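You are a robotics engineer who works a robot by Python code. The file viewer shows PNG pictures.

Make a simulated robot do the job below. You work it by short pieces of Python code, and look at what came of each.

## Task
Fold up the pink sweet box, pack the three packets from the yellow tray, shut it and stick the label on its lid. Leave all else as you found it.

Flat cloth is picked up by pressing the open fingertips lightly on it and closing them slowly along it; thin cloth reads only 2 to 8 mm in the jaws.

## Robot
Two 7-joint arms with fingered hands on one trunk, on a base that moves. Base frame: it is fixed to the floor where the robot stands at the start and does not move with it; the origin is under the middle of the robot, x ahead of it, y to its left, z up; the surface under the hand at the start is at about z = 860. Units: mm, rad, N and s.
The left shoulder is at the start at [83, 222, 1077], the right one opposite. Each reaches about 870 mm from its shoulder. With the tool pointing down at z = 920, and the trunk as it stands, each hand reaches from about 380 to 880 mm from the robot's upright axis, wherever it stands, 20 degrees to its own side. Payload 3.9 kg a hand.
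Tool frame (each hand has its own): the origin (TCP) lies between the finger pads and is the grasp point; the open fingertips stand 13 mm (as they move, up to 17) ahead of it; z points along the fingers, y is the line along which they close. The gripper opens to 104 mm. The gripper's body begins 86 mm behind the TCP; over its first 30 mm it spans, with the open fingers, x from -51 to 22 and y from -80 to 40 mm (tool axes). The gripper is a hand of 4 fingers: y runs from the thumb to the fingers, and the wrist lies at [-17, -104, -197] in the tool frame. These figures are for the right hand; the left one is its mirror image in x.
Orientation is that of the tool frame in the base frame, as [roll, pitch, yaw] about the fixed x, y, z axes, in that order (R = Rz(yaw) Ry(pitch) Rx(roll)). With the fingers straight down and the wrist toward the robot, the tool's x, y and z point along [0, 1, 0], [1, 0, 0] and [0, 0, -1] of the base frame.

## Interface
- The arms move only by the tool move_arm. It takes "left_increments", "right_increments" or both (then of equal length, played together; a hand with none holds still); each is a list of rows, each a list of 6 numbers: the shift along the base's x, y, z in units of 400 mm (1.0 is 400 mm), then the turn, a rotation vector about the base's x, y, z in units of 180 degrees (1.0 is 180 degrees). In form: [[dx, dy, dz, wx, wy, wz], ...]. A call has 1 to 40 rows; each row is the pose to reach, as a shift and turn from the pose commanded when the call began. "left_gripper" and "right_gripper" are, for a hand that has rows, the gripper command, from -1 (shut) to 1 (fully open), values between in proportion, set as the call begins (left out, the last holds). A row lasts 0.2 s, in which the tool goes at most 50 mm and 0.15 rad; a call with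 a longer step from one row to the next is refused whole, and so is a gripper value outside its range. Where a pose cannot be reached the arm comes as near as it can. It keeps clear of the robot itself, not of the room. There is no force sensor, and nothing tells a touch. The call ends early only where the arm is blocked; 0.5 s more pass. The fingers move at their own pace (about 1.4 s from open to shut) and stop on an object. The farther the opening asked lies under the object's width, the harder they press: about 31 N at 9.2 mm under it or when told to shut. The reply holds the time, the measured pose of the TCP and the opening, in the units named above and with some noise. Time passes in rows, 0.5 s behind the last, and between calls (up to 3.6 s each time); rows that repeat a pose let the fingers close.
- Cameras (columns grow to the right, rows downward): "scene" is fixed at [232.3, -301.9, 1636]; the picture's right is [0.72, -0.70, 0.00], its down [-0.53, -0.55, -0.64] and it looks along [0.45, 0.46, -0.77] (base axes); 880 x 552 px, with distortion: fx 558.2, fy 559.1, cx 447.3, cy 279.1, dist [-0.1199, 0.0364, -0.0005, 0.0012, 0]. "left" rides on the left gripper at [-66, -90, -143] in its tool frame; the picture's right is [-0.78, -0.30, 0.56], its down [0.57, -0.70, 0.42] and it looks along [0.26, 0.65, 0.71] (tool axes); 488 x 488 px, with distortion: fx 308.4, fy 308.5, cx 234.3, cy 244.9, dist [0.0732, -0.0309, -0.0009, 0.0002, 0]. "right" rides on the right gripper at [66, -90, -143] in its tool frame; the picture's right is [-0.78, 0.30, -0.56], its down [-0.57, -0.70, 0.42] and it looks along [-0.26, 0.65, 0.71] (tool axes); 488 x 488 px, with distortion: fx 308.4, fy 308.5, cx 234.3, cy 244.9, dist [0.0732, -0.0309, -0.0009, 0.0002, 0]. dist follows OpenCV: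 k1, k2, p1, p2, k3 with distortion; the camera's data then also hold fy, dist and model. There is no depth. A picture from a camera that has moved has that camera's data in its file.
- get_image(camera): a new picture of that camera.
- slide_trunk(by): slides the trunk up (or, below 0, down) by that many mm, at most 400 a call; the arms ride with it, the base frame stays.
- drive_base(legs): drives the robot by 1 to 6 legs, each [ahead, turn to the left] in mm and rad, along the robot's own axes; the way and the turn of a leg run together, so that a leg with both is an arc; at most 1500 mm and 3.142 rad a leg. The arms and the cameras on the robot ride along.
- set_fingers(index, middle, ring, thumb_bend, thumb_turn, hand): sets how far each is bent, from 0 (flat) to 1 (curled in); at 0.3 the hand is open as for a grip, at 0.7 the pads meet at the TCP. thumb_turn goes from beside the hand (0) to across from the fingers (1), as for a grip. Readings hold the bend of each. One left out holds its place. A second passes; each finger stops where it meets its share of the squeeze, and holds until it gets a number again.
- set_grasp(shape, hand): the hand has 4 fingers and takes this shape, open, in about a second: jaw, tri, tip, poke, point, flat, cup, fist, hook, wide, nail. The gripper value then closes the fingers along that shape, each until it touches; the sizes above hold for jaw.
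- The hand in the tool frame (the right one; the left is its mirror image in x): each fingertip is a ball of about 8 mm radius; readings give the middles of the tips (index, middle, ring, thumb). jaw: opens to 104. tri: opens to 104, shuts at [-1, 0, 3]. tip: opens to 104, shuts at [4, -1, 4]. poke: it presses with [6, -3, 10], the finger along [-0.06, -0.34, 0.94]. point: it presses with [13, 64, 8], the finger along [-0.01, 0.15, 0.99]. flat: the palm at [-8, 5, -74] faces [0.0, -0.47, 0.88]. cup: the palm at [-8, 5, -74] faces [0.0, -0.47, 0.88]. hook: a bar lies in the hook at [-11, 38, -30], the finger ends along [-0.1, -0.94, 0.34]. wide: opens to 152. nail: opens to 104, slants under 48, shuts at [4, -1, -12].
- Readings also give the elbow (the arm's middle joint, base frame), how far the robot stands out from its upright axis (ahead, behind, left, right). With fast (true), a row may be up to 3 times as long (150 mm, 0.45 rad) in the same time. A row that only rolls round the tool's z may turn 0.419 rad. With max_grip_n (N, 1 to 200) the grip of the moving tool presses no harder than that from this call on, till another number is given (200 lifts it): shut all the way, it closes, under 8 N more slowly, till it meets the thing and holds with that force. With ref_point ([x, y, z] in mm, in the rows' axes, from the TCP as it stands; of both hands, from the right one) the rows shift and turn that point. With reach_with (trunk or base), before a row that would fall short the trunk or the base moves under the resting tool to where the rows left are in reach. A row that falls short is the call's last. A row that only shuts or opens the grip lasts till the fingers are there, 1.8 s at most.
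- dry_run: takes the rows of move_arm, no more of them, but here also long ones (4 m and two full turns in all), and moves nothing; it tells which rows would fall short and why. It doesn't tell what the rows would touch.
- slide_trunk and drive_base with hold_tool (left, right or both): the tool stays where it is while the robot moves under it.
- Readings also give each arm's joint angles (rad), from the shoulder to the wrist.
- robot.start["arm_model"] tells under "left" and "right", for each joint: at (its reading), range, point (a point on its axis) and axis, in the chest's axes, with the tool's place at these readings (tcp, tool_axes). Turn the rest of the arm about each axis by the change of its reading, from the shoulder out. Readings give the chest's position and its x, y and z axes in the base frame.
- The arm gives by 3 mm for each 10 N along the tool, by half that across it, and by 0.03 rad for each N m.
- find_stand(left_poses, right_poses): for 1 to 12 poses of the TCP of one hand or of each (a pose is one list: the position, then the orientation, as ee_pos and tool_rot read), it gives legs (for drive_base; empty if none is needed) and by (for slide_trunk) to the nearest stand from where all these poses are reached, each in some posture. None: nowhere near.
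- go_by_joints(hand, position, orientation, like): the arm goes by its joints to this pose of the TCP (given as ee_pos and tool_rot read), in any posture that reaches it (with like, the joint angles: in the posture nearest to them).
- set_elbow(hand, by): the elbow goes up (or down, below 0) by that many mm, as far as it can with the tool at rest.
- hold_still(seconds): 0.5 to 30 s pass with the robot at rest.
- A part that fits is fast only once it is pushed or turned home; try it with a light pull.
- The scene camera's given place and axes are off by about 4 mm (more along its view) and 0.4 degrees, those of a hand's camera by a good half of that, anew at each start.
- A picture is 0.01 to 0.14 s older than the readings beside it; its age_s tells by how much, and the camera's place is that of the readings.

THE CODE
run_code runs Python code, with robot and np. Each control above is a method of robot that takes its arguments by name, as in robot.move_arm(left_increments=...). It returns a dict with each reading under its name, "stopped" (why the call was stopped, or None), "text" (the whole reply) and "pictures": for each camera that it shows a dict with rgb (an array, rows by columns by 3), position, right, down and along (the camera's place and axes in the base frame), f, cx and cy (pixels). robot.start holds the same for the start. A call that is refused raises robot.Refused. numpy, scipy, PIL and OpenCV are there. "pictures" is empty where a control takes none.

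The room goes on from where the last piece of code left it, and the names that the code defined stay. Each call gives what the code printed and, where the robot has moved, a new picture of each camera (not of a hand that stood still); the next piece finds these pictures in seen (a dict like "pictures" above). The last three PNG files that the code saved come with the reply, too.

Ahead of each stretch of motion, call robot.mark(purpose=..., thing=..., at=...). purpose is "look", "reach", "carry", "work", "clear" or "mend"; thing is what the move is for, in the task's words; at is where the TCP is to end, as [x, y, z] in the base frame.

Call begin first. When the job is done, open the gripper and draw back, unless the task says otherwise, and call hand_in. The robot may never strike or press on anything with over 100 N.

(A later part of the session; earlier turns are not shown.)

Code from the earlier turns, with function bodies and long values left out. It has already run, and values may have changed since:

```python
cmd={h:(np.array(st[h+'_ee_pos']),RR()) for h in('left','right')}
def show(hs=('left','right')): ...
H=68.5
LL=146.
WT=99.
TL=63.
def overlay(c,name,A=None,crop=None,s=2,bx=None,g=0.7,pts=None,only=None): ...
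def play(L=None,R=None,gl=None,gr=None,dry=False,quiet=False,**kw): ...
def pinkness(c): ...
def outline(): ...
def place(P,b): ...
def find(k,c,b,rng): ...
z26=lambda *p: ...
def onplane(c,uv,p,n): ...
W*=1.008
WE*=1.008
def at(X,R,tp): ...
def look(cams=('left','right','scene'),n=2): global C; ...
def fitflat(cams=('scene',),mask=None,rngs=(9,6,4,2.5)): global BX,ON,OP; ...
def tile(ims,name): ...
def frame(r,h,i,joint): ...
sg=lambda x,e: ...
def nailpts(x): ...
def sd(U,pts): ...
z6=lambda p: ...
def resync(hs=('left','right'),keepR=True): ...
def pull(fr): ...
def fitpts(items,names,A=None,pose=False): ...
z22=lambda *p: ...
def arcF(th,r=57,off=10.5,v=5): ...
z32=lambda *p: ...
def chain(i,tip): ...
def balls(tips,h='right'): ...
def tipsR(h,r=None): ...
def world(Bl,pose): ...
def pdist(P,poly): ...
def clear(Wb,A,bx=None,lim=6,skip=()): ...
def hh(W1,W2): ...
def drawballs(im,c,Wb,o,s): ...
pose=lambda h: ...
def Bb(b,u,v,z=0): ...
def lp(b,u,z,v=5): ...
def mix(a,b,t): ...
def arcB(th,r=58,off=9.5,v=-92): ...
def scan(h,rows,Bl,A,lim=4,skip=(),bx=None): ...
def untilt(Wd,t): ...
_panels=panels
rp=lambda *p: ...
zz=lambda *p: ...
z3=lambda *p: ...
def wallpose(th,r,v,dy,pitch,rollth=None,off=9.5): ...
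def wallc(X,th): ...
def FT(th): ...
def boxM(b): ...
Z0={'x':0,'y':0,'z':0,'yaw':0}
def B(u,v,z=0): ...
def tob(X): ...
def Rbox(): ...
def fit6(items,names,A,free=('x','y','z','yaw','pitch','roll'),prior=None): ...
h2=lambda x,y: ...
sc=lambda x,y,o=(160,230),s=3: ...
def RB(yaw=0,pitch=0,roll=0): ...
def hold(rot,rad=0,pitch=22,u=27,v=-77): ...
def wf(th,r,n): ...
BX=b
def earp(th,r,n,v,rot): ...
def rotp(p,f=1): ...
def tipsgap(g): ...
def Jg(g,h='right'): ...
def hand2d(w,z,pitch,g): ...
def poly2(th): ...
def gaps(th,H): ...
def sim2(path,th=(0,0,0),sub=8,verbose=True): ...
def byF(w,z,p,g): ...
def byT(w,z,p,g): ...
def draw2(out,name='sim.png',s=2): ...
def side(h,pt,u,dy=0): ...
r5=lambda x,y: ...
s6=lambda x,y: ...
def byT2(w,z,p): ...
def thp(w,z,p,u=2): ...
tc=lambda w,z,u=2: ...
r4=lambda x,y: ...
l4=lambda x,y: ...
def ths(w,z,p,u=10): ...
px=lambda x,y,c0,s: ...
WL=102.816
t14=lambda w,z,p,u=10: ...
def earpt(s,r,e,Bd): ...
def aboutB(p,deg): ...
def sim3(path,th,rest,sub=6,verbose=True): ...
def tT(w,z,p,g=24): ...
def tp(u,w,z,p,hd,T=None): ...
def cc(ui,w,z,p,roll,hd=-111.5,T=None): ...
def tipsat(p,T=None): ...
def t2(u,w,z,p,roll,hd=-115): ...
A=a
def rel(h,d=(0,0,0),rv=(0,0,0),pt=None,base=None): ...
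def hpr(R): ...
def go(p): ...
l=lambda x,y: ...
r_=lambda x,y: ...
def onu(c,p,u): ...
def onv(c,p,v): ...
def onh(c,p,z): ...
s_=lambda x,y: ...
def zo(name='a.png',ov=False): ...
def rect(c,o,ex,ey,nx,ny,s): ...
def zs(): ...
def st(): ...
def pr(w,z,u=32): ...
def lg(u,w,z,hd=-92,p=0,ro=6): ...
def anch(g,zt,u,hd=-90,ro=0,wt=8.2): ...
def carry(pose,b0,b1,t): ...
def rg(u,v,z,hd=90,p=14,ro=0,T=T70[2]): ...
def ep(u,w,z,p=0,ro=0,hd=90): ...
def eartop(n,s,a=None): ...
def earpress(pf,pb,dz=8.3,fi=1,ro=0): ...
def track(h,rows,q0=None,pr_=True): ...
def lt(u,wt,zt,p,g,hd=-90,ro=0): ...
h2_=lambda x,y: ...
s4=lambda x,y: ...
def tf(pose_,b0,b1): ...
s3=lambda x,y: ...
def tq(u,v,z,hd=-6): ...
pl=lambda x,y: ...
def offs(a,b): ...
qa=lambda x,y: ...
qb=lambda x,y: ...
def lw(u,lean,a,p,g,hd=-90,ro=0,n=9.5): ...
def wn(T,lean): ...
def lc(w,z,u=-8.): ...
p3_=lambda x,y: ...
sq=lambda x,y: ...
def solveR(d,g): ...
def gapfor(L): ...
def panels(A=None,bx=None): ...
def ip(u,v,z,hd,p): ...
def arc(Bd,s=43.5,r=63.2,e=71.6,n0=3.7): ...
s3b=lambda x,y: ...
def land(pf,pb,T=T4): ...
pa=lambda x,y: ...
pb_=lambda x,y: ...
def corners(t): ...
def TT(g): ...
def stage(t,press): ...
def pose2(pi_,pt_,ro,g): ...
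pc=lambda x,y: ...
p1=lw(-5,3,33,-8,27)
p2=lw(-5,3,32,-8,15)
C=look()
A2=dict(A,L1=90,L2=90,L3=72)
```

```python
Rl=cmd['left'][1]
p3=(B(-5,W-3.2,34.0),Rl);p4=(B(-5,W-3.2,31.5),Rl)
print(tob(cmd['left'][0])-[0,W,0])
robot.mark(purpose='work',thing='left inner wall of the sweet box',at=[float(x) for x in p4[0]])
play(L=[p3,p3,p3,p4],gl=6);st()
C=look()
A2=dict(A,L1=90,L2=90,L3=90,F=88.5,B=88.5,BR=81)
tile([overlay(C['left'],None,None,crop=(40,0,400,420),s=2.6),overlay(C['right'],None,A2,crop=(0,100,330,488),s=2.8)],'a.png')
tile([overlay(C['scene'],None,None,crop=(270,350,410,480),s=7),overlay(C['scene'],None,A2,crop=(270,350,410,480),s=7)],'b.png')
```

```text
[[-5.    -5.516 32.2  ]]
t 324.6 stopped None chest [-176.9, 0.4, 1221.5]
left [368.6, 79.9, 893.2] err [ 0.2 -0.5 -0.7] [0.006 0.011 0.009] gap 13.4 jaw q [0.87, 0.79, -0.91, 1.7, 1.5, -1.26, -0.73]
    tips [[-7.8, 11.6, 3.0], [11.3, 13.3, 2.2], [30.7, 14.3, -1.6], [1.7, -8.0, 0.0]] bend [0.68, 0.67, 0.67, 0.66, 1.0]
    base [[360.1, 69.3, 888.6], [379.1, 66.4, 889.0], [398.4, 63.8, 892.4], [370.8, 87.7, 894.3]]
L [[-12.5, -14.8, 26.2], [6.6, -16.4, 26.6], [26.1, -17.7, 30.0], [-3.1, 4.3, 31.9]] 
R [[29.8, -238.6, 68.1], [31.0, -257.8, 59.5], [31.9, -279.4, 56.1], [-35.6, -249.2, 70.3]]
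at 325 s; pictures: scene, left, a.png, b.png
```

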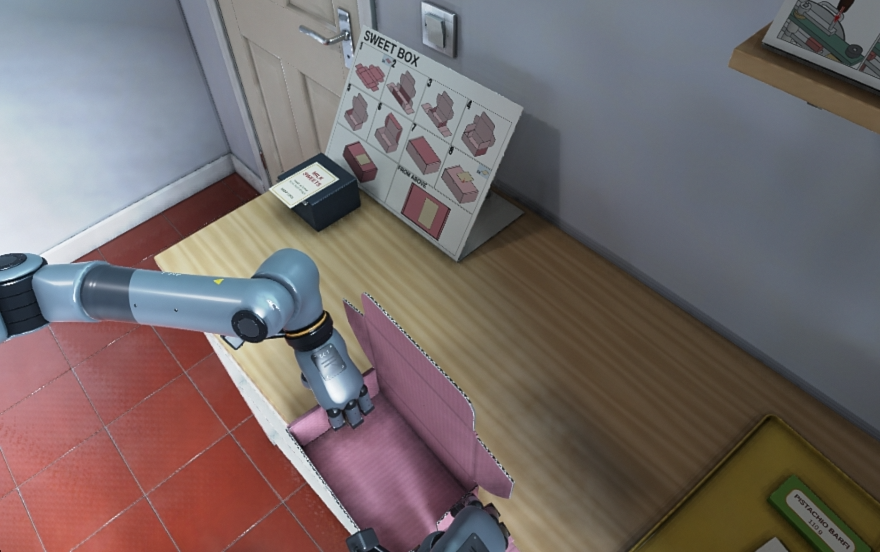

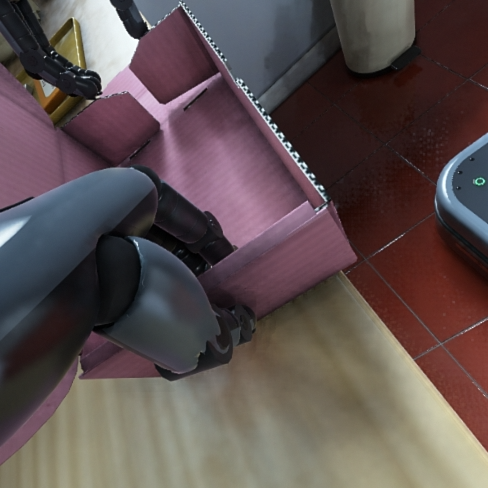

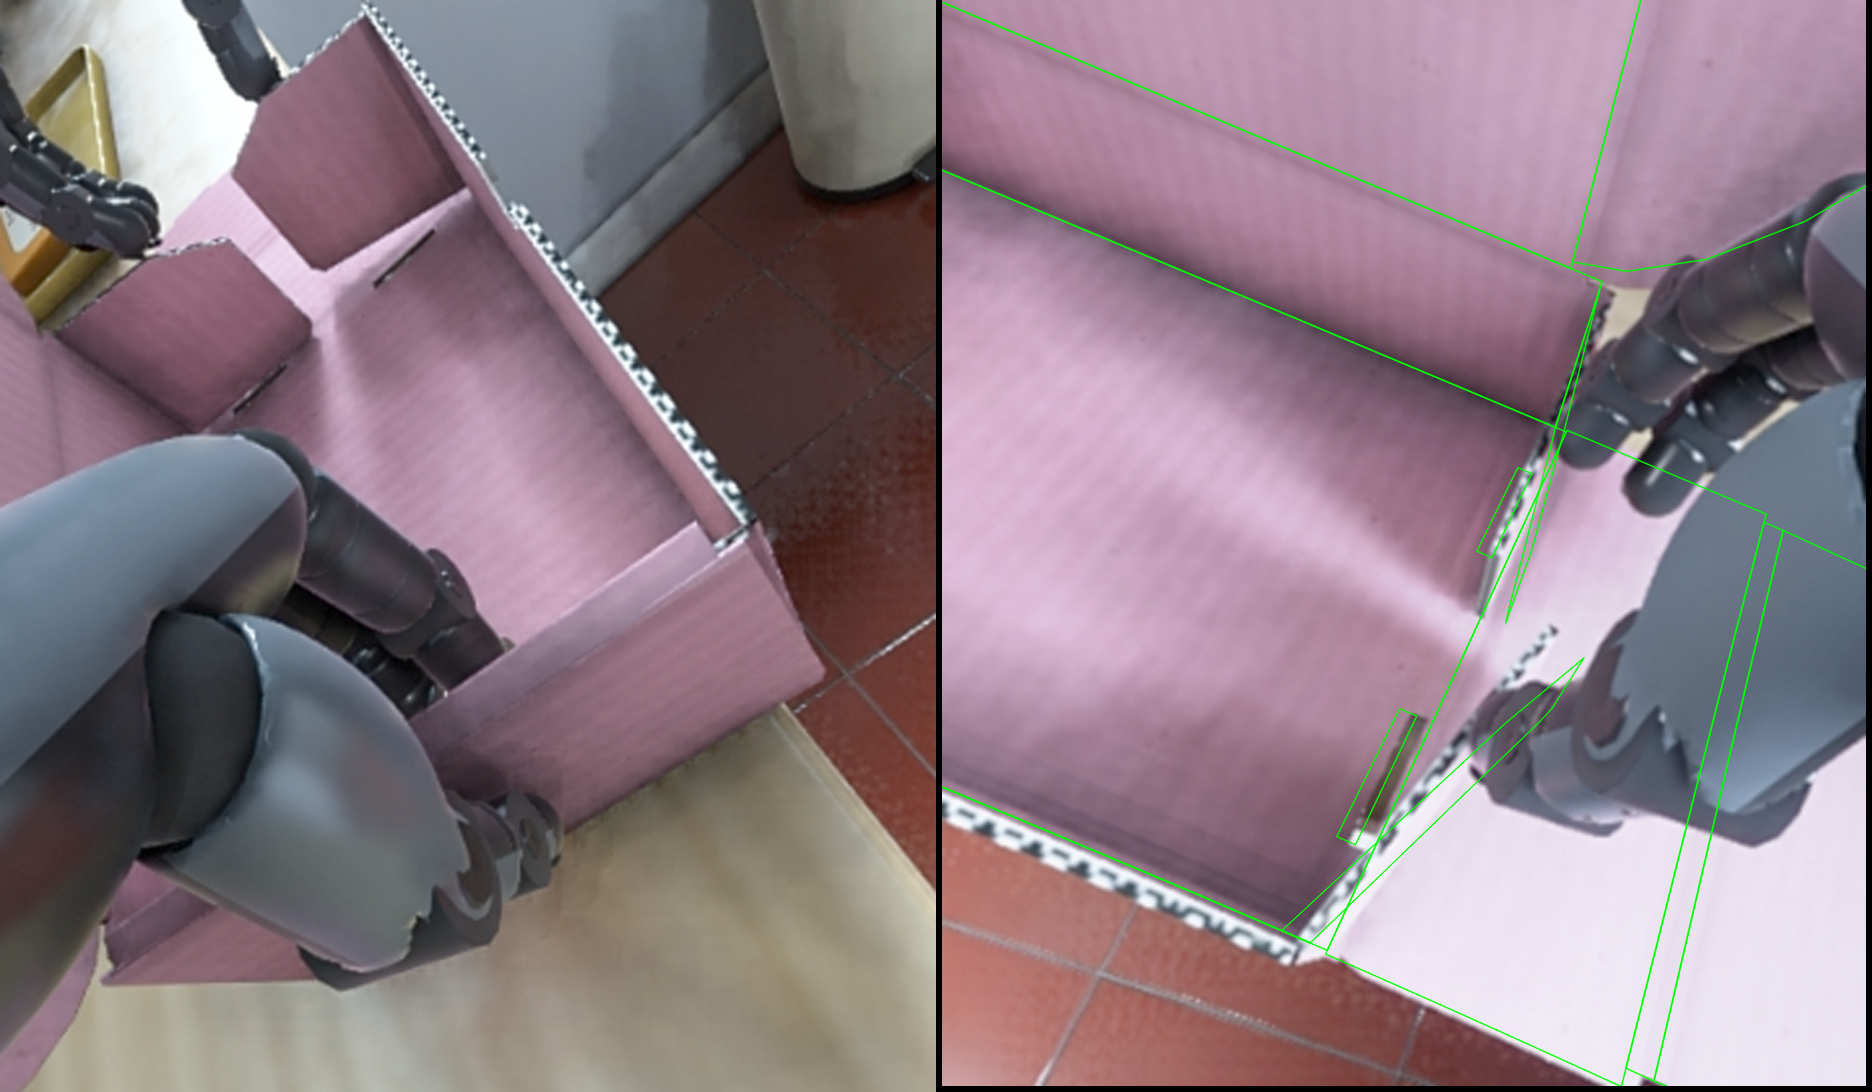

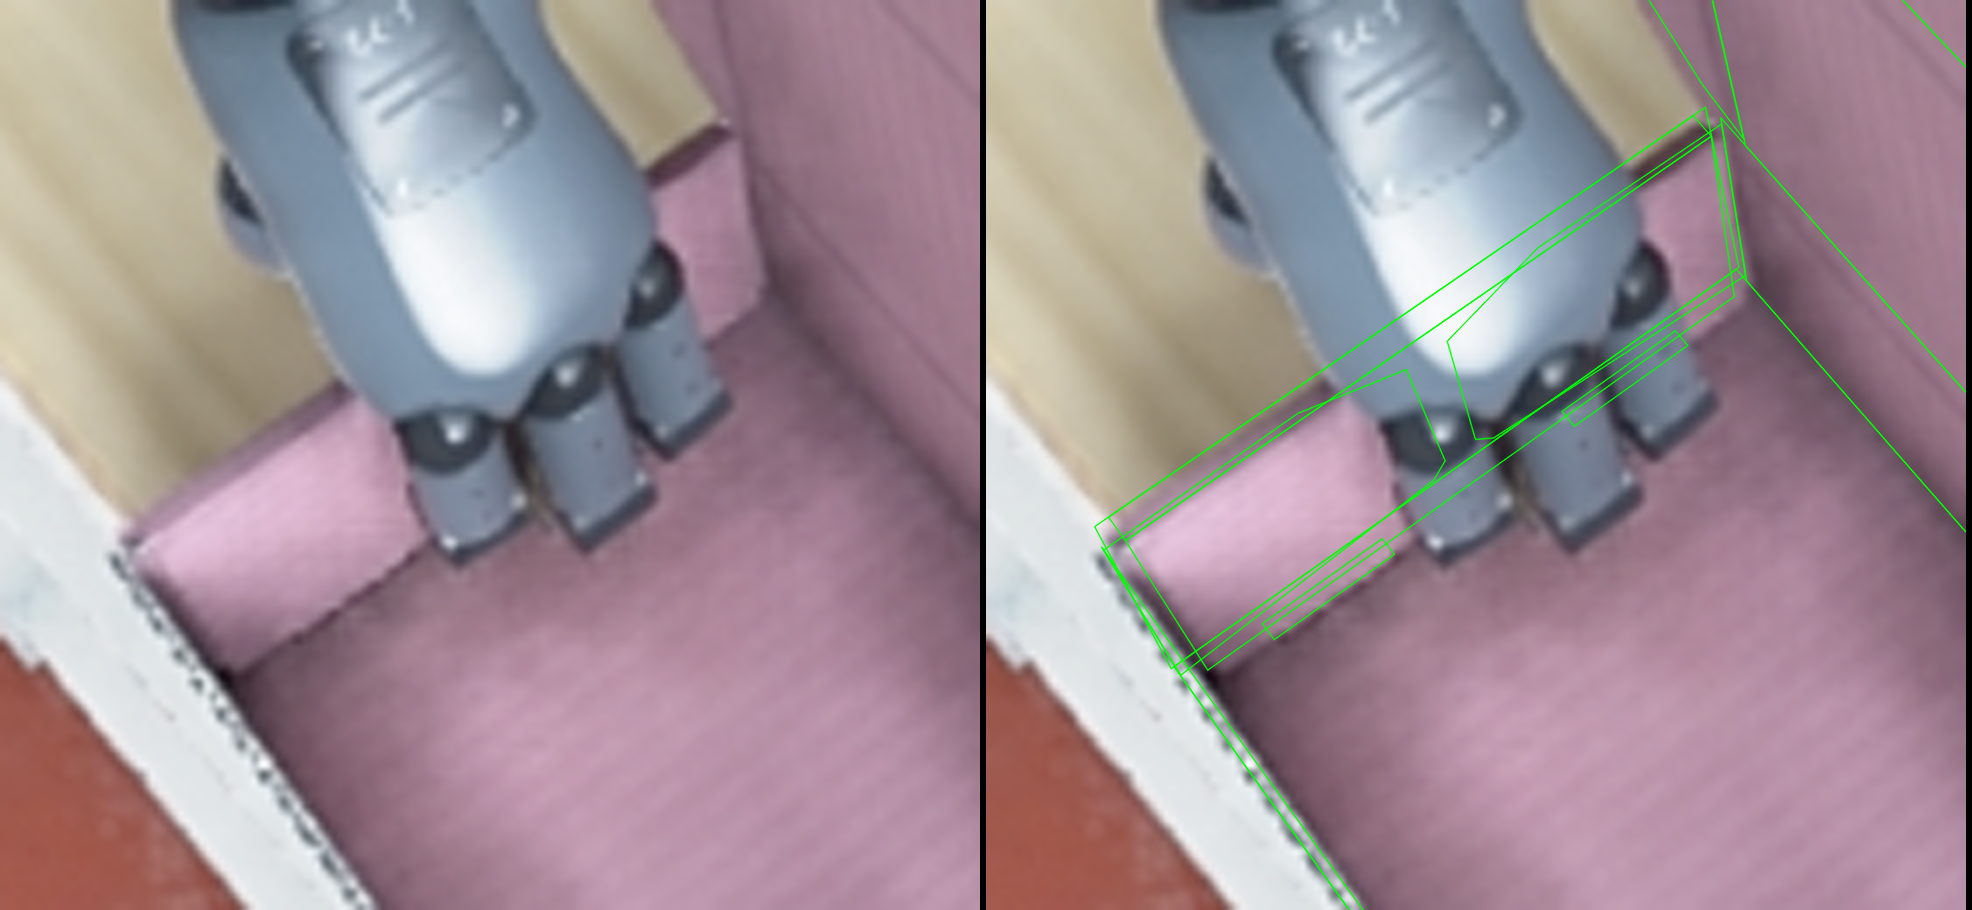

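```python
C=look(n=4)
tile([overlay(C['left'],None,None,crop=(280,180,370,290),s=9,g=0.8),overlay(C['left'],None,None,crop=(60,320,150,400),s=9,g=0.6)],'a.png')
tile([overlay(C['scene'],None,None,crop=(280,405,340,460),s=16,g=0.8),overlay(C['scene'],None,None,crop=(350,355,400,410),s=16,g=0.7)],'b.png')
tile([overlay(C['left'],None,None,crop=(100,0,240,180),s=6,g=0.7),overlay(C['right'],None,None,crop=(110,190,260,455),s=4,g=0.8)],'c.png')
o=_panels(A2,Z0)
for k in ['base','F','B','L1','L2','L3','FR','BR']: print(k,np.round(o[k],1).tolist())
```

```text
base [[-73.7, -115.4, 0.0], [-73.7, 115.4, 0.0], [73.7, 115.4, 0.0], [73.7, -115.4, 0.0]]
F [[-73.7, -111.6, 0.0], [-73.7, 111.6, 0.0], [-75.5, 111.6, 67.5], [-75.5, 10.0, 67.5], [-75.3, 7.0, 60.5], [-75.2, 0.0, 57.5], [-75.3, -7.0, 60.5], [-75.5, -10.0, 67.5], [-75.5, -111.6, 67.5]]
B [[73.7, -111.6, 0.0], [73.7, 111.6, 0.0], [75.5, 111.6, 68.5], [75.5, -111.6, 68.5]]
L1 [[-74.4, 115.4, 0.0], [-74.4, 115.4, 69.0], [74.4, 115.4, 69.0], [74.4, 115.4, 0.0]]
L2 [[-71.2, 115.4, 69.0], [-71.2, 108.9, 69.0], [71.2, 108.9, 69.0], [71.2, 115.4, 69.0]]
L3 [[-71.2, 108.9, 69.0], [-68.7, 108.9, 2.5], [68.7, 108.9, 2.5], [71.2, 108.9, 69.0]]
FR [[-73.8, -111.6, 2.5], [-14.3, -140.3, 4.1], [-10.8, -142.0, 8.1], [-12.0, -142.0, 51.6], [-33.9, -131.6, 64.1], [-75.4, -111.6, 66.0]]
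BR [[73.8, -111.6, 2.5], [8.6, -121.9, 4.2], [4.8, -122.5, 8.3], [5.9, -122.5, 51.8], [29.9, -118.8, 64.2], [75.4, -111.6, 66.0]]
at 325 s; pictures: a.png, b.png, c.png
```

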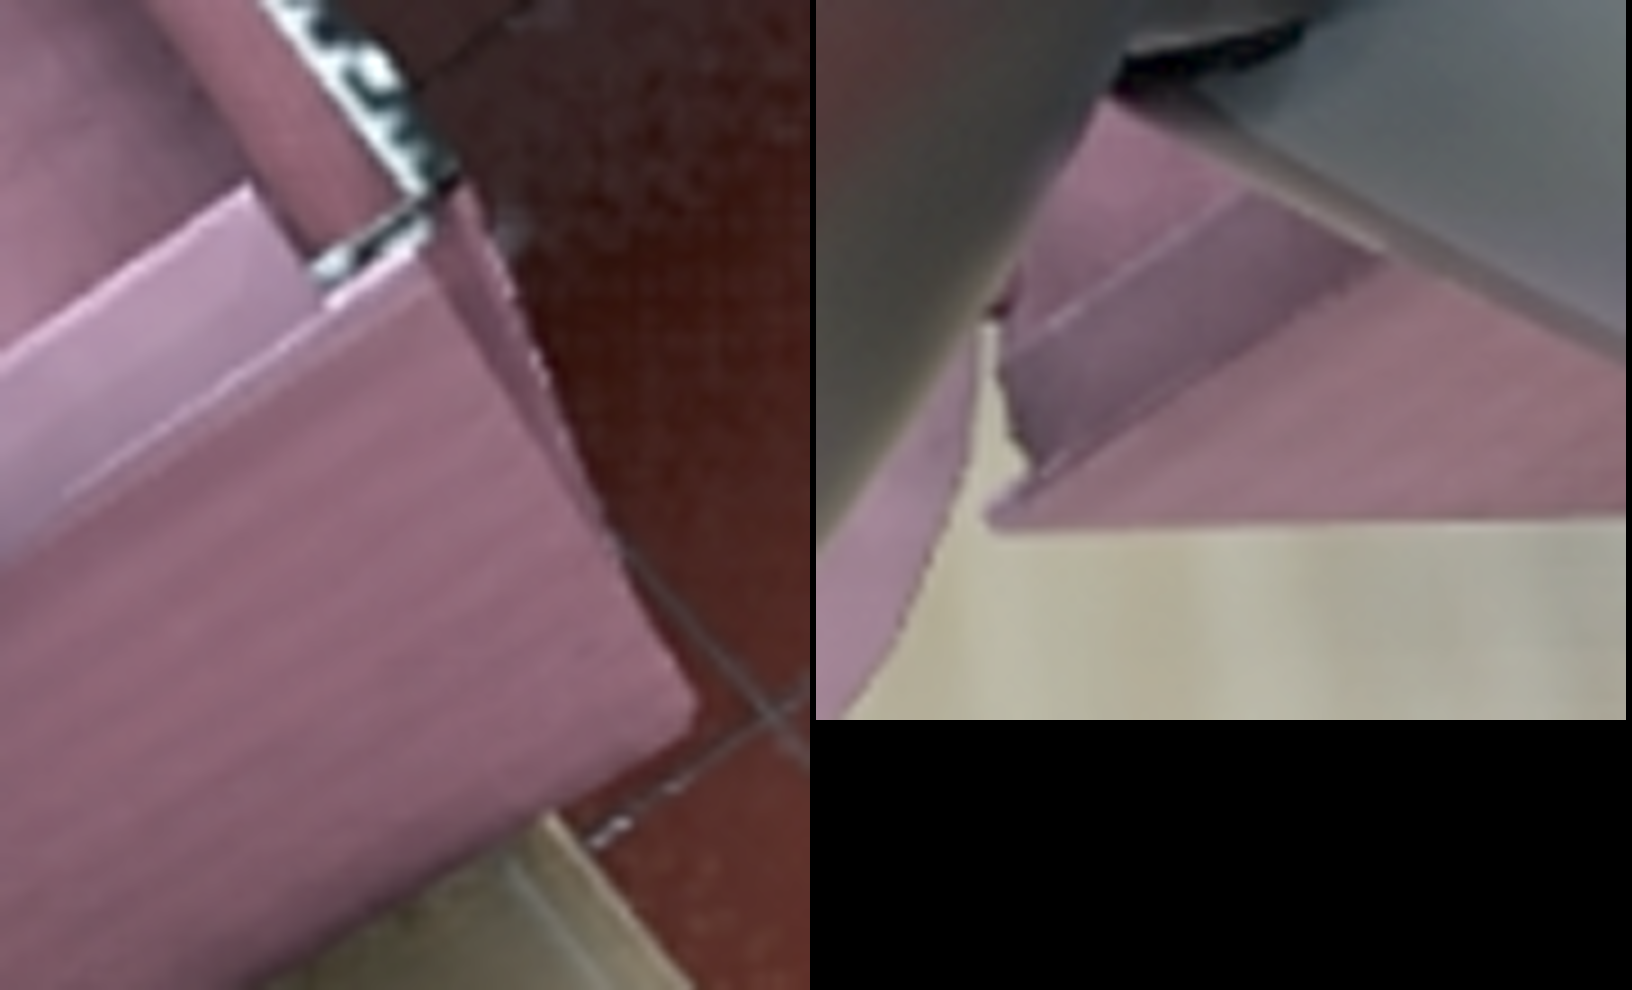

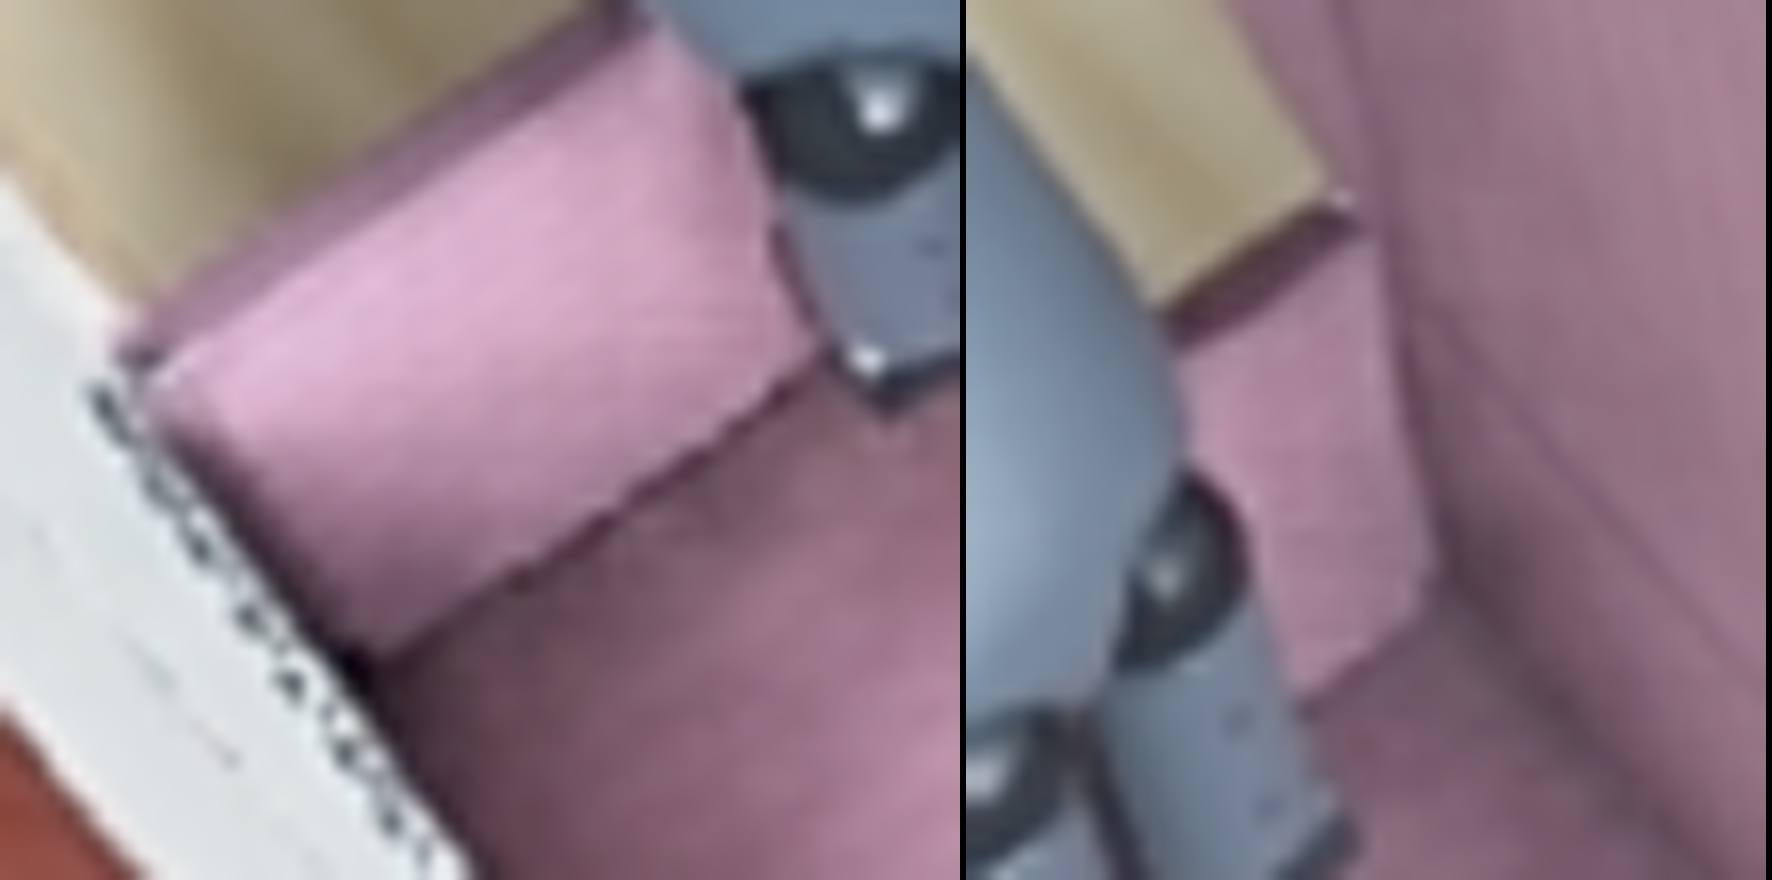

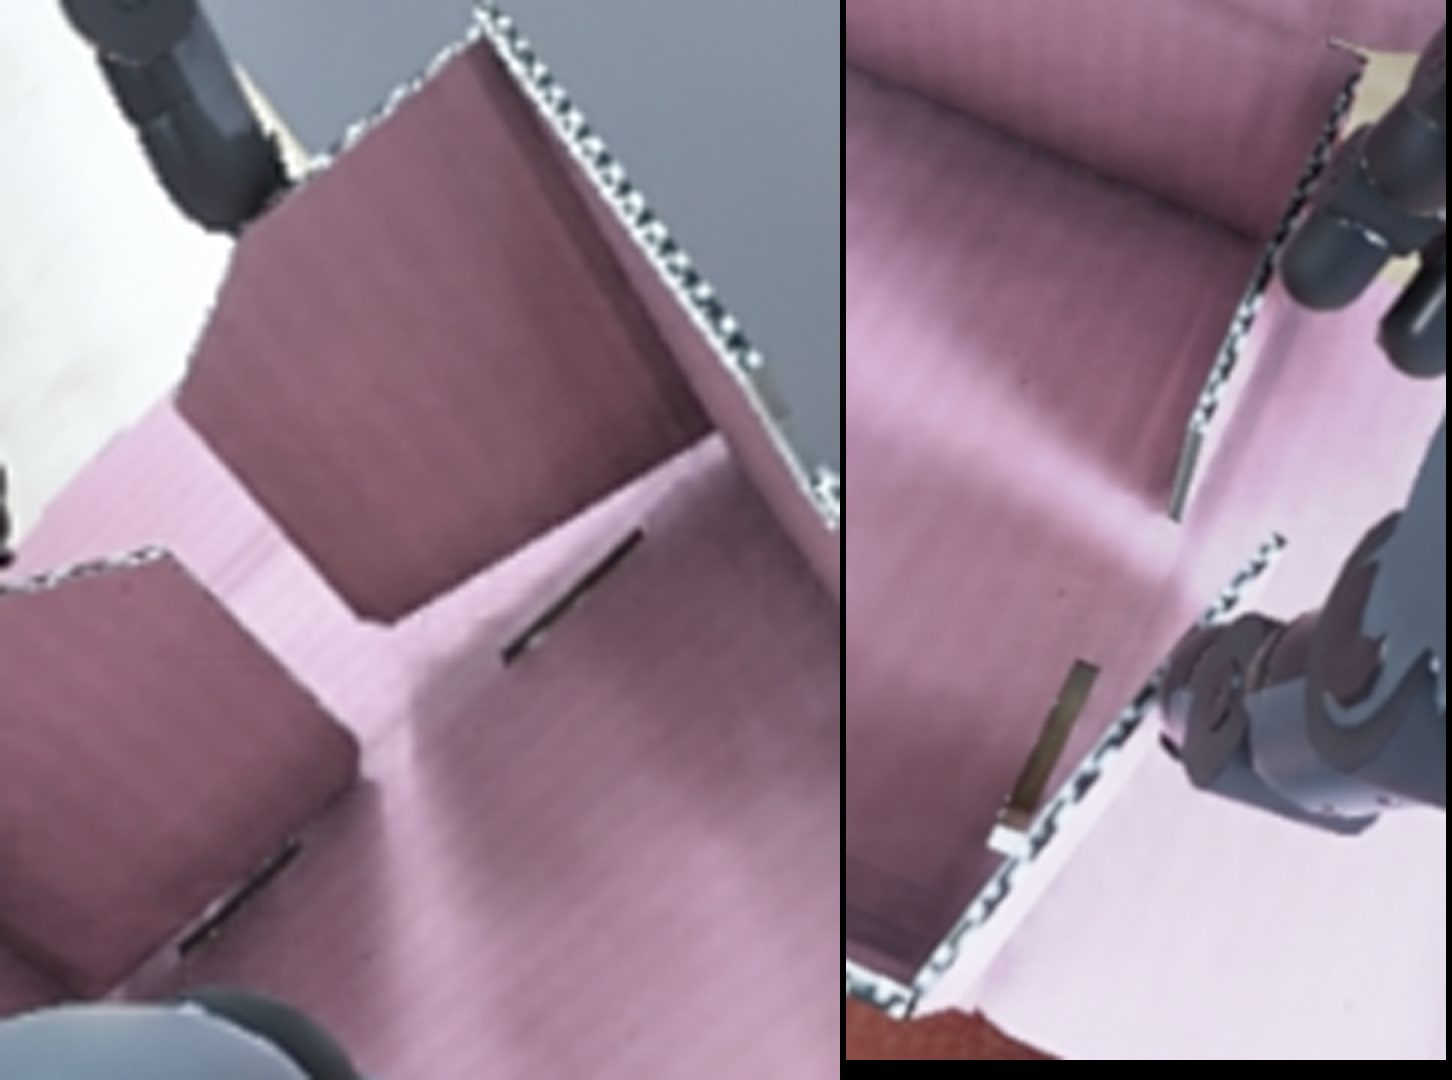

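```python
cl,cr,cs=C['left'],C['right'],C['scene']
it=[(cl,'L1',0,px(690,705,(280,180),9)),(cl,'L1',1,px(425,240,(280,180),9)),(cl,'L2',1,px(255,200,(280,180),9)),
(cl,'L1',2,px(1000-816,515,(60,320),9)),(cl,'L2',2,px(1010-816,355,(60,320),9)),(cl,'F',2,px(440,185,(280,180),9)),
(cl,'slotR-1',2,px(638,529,(100,0),6)),(cl,'slotR-1',1,px(502,655,(100,0),6)),(cl,'slotR1',3,px(184,954,(100,0),6)),(cl,'F',8,px(485,12,(100,0),6)),
(cr,'slotR-1',0,px(1078-846,660,(110,190),4)),(cr,'slotR-1',1,px(1099-846,665,(110,190),4)),(cr,'slotR-1',3,px(988-846,845,(110,190),4)),
(cr,'B',3,px(1360-846,60,(110,190),4)),(cr,'B',0,px(1265-846,243,(110,190),4)),(cr,'F',8,px(908-846,1012,(110,190),4)),
(cs,'L3',1,px(375,655,(280,405),16)),(cs,'L3',2,px(1425-966,610,(350,355),16)),(cs,'L1',1,px(120,335,(280,405),16)),(cs,'L1',2,px(1340-966,195,(350,355),16))]
a,b=fit6(it,['F','B','L1','L2','L3'],A2)
a,b=fit6(it,['F','B','L1','L2','L3'],A2,free=('x','y','yaw'))
```

```text
{'F': 86.7, 'B': 90.6, 'L1': 89.9, 'L2': 81.4, 'L3': 99.0} {'x': 366.3, 'y': -35.1, 'z': 861.6, 'yaw': -4.0, 'pitch': -0.4, 'roll': 0.0} res [0.4 2.2 2.7 2.  0.9 1.4 0.4 0.2 1.3 0.4 0.6 1.1 1.  0.2 8.3 2.  0.8 0.4
 1.1 1.1]
{'F': 86.4, 'B': 91.1, 'L1': 90.0, 'L2': 85.4, 'L3': 94.8} {'x': 366.1, 'y': -34.9, 'z': 862.4, 'yaw': -4.0, 'pitch': 0.0, 'roll': 0.0} res [0.4 2.5 1.9 1.6 1.5 2.5 1.3 1.1 1.1 2.2 1.  0.9 1.1 0.2 8.  2.7 0.8 0.4
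 0.7 1.2]
at 325 s; pictures: none, as the robot has not moved
```

```python
BX.update(x=366.2,y=-35.0,yaw=-4.0);A.update(F=87,B=88,L1=90,L2=84,L3=96,BR=85)
p0=cmd['left'];p5=(p0[0]+[0,0,-3.5],p0[1])
robot.mark(purpose='work',thing='left inner wall of the sweet box',at=[float(x) for x in p5[0]])
play(L=[p0,p0,p5,p5],gl=6,max_grip_n=4);st()
C=look(n=4)
tile([overlay(C['left'],None,None,crop=(280,180,370,290),s=9,g=0.8),overlay(C['left'],None,None,crop=(60,320,150,400),s=9,g=0.6)],'a.png')
tile([overlay(C['scene'],None,None,crop=(280,405,340,460),s=16,g=0.8),overlay(C['scene'],None,None,crop=(350,355,400,410),s=16,g=0.7)],'b.png')
tile([overlay(C['left'],None,None,crop=(100,0,240,180),s=6,g=0.7),overlay(C['right'],None,None,crop=(110,190,260,455),s=4,g=0.8)],'c.png')
```

```text
t 325.9 stopped None chest [-179.1, -1.0, 1222.8]
left [368.6, 78.6, 891.1] err [ 0.2 -1.8  0.7] [0.007 0.009 0.007] gap 10.6 jaw q [0.87, 0.79, -0.92, 1.7, 1.49, -1.25, -0.73]
    tips [[-7.8, 11.9, 4.0], [10.7, 13.2, 3.8], [31.2, 14.5, -0.2], [0.2, -10.4, 1.2]] bend [0.67, 0.66, 0.65, 0.66, 1.0]
    base [[360.1, 67.9, 885.5], [378.5, 65.5, 885.3], [398.9, 62.4, 888.9], [369.4, 89.0, 891.4]]
L [[-13.3, -13.2, 23.1], [5.3, -14.3, 22.9], [25.8, -15.9, 26.5], [-5.4, 8.6, 29.0]] 
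R [[29.8, -235.6, 68.0], [31.0, -254.8, 59.4], [31.9, -276.4, 56.0], [-35.6, -246.3, 70.2]]
at 326 s; pictures: scene, a.png, b.png, c.png
```

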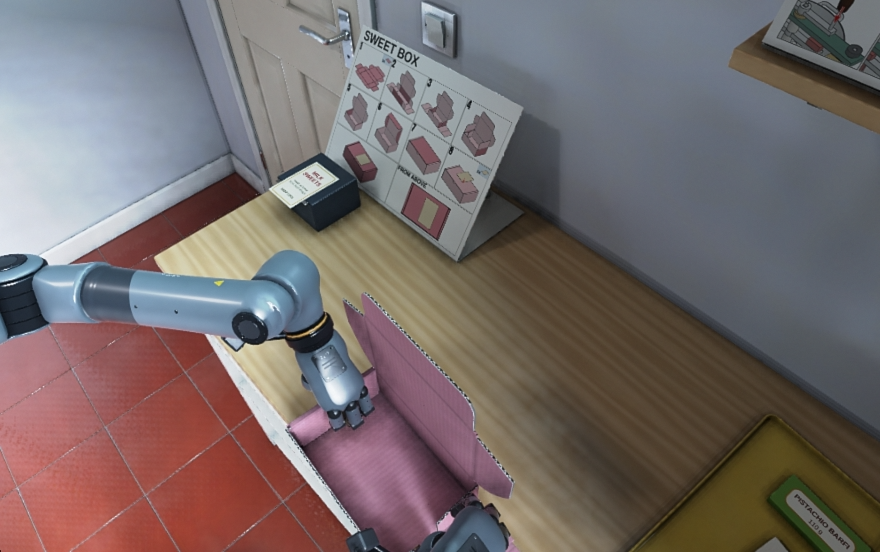

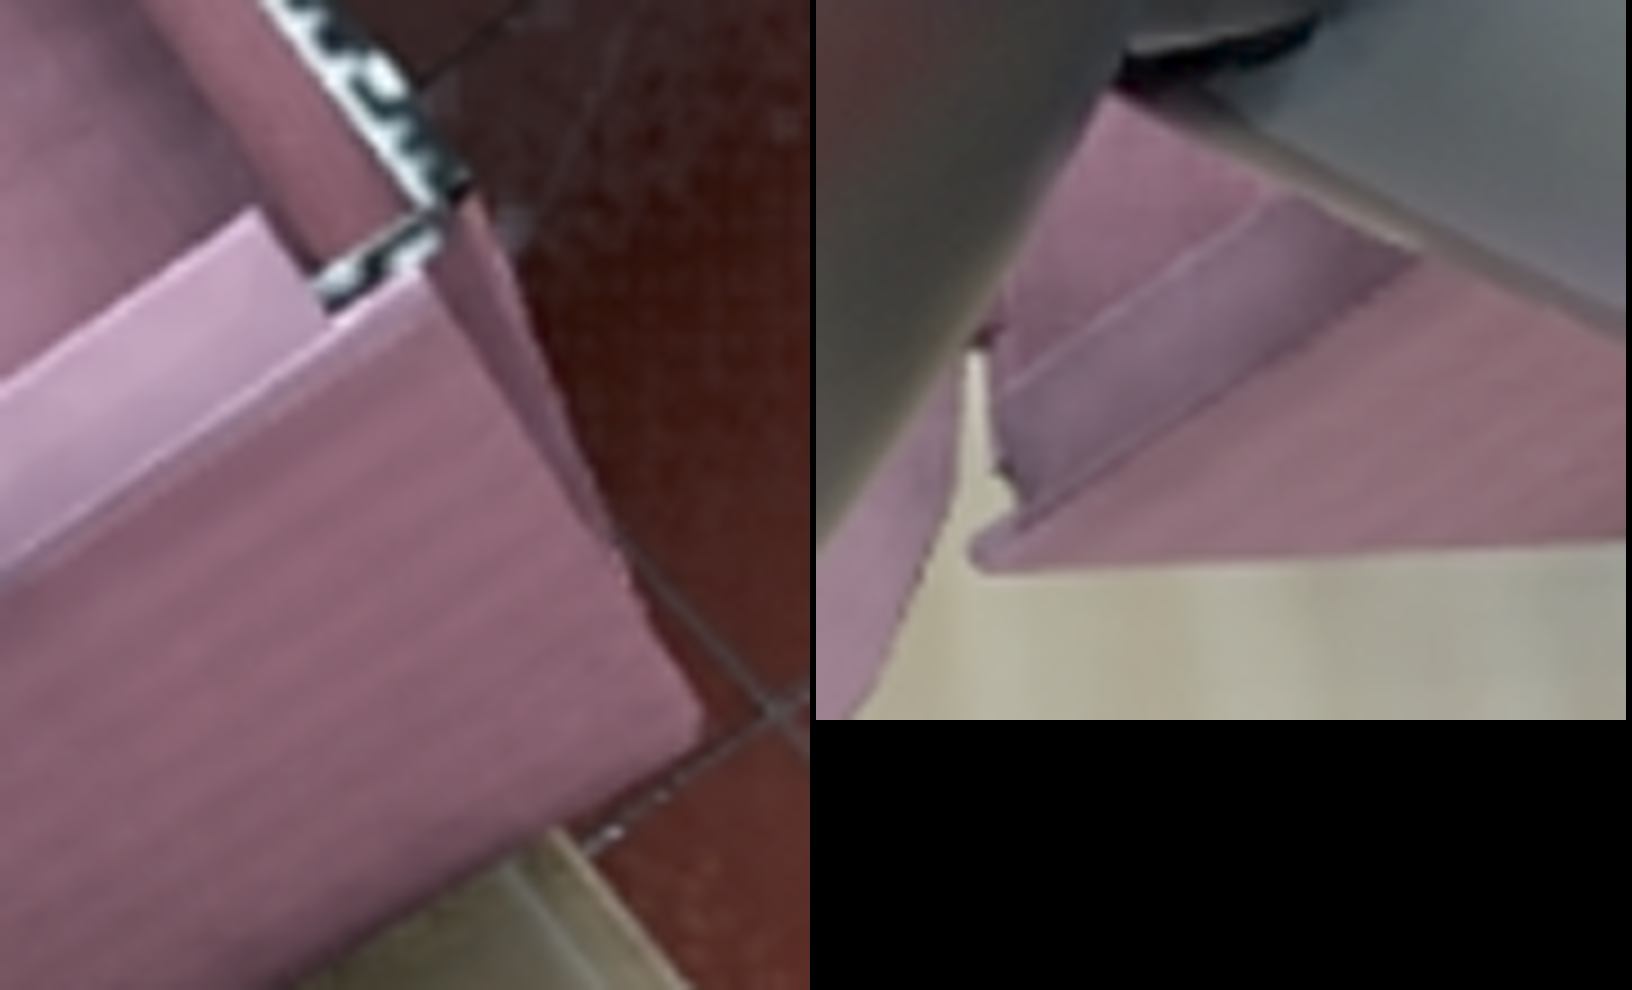

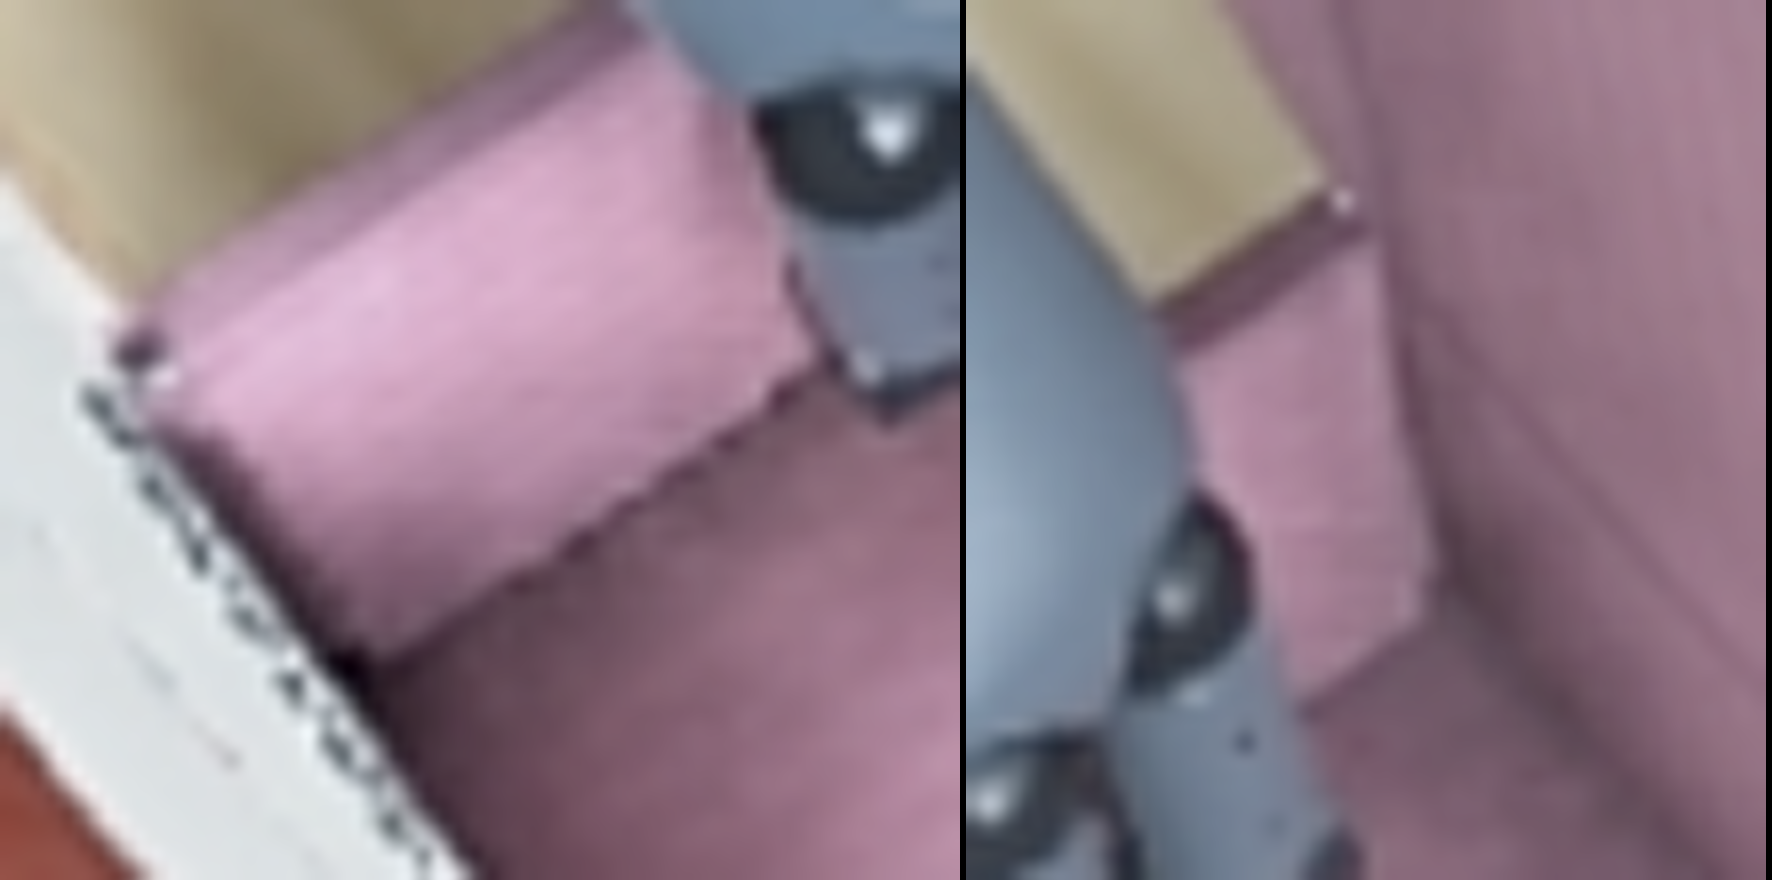

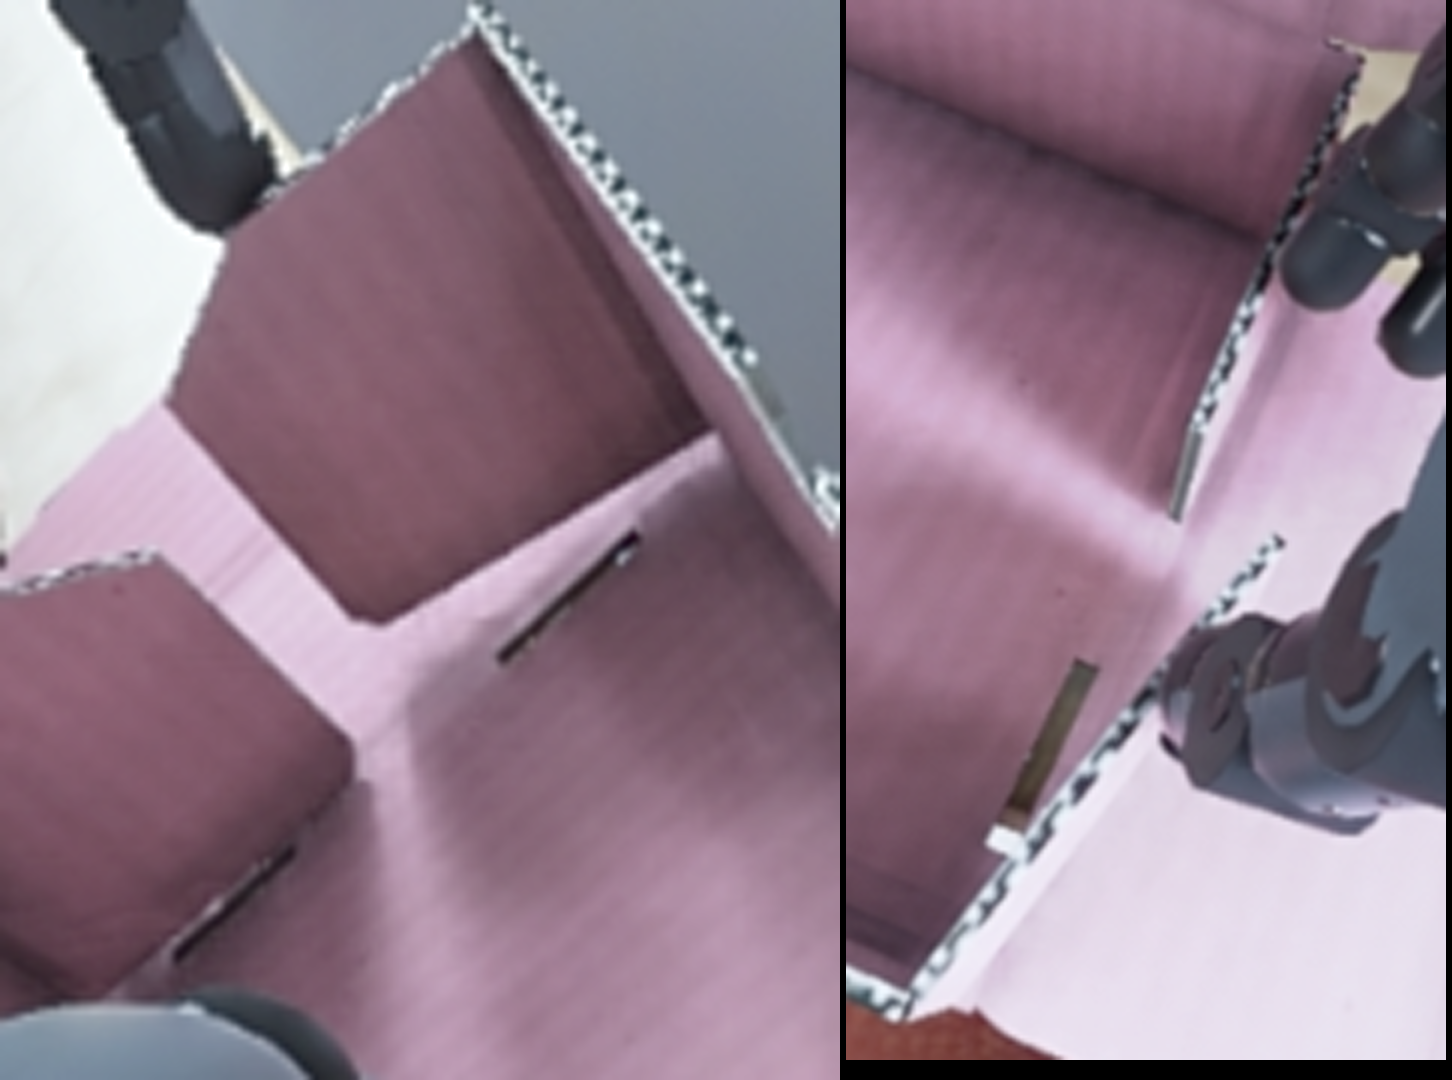

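```python
p0=cmd['left'];p6=(p0[0]+Rbox()@[0,-1.0,0],p0[1])
robot.mark(purpose='clear',thing='left inner wall of the sweet box',at=[float(x) for x in p6[0]])
play(L=[p0,p6,p6],gl=24);st()
C=look(n=4)
tile([overlay(C['left'],None,None,crop=(180,180,370,350),s=5,g=0.8),overlay(C['left'],None,None,crop=(60,320,150,400),s=9,g=0.6)],'a.png')
tile([overlay(C['scene'],None,None,crop=(280,405,340,460),s=16,g=0.8),overlay(C['scene'],None,None,crop=(350,355,400,410),s=16,g=0.7)],'b.png')
```

```text
t 328.1 stopped None chest [-176.8, -0.4, 1221.5]
left [368.3, 78.5, 889.8] err [ 0.  -0.9 -0.6] [0.009 0.012 0.009] gap 22.3 jaw q [0.87, 0.79, -0.92, 1.7, 1.49, -1.25, -0.73]
    tips [[-7.8, 20.1, 3.8], [11.1, 20.1, 3.9], [31.1, 20.3, -0.3], [0.2, -21.1, 2.1]] bend [0.6, 0.61, 0.61, 0.62, 1.0]
    base [[359.3, 59.7, 883.2], [378.2, 58.6, 882.8], [398.2, 56.6, 886.7], [369.7, 99.6, 890.8]]
L [[-13.5, -21.5, 20.8], [5.4, -21.2, 20.4], [25.5, -21.8, 24.3], [-5.9, 19.2, 28.4]] 
R [[31.2, -237.5, 64.6], [31.5, -257.5, 56.2], [32.4, -279.1, 52.9], [-35.1, -249.0, 67.1]]
at 328 s; pictures: scene, left, a.png, b.png
```

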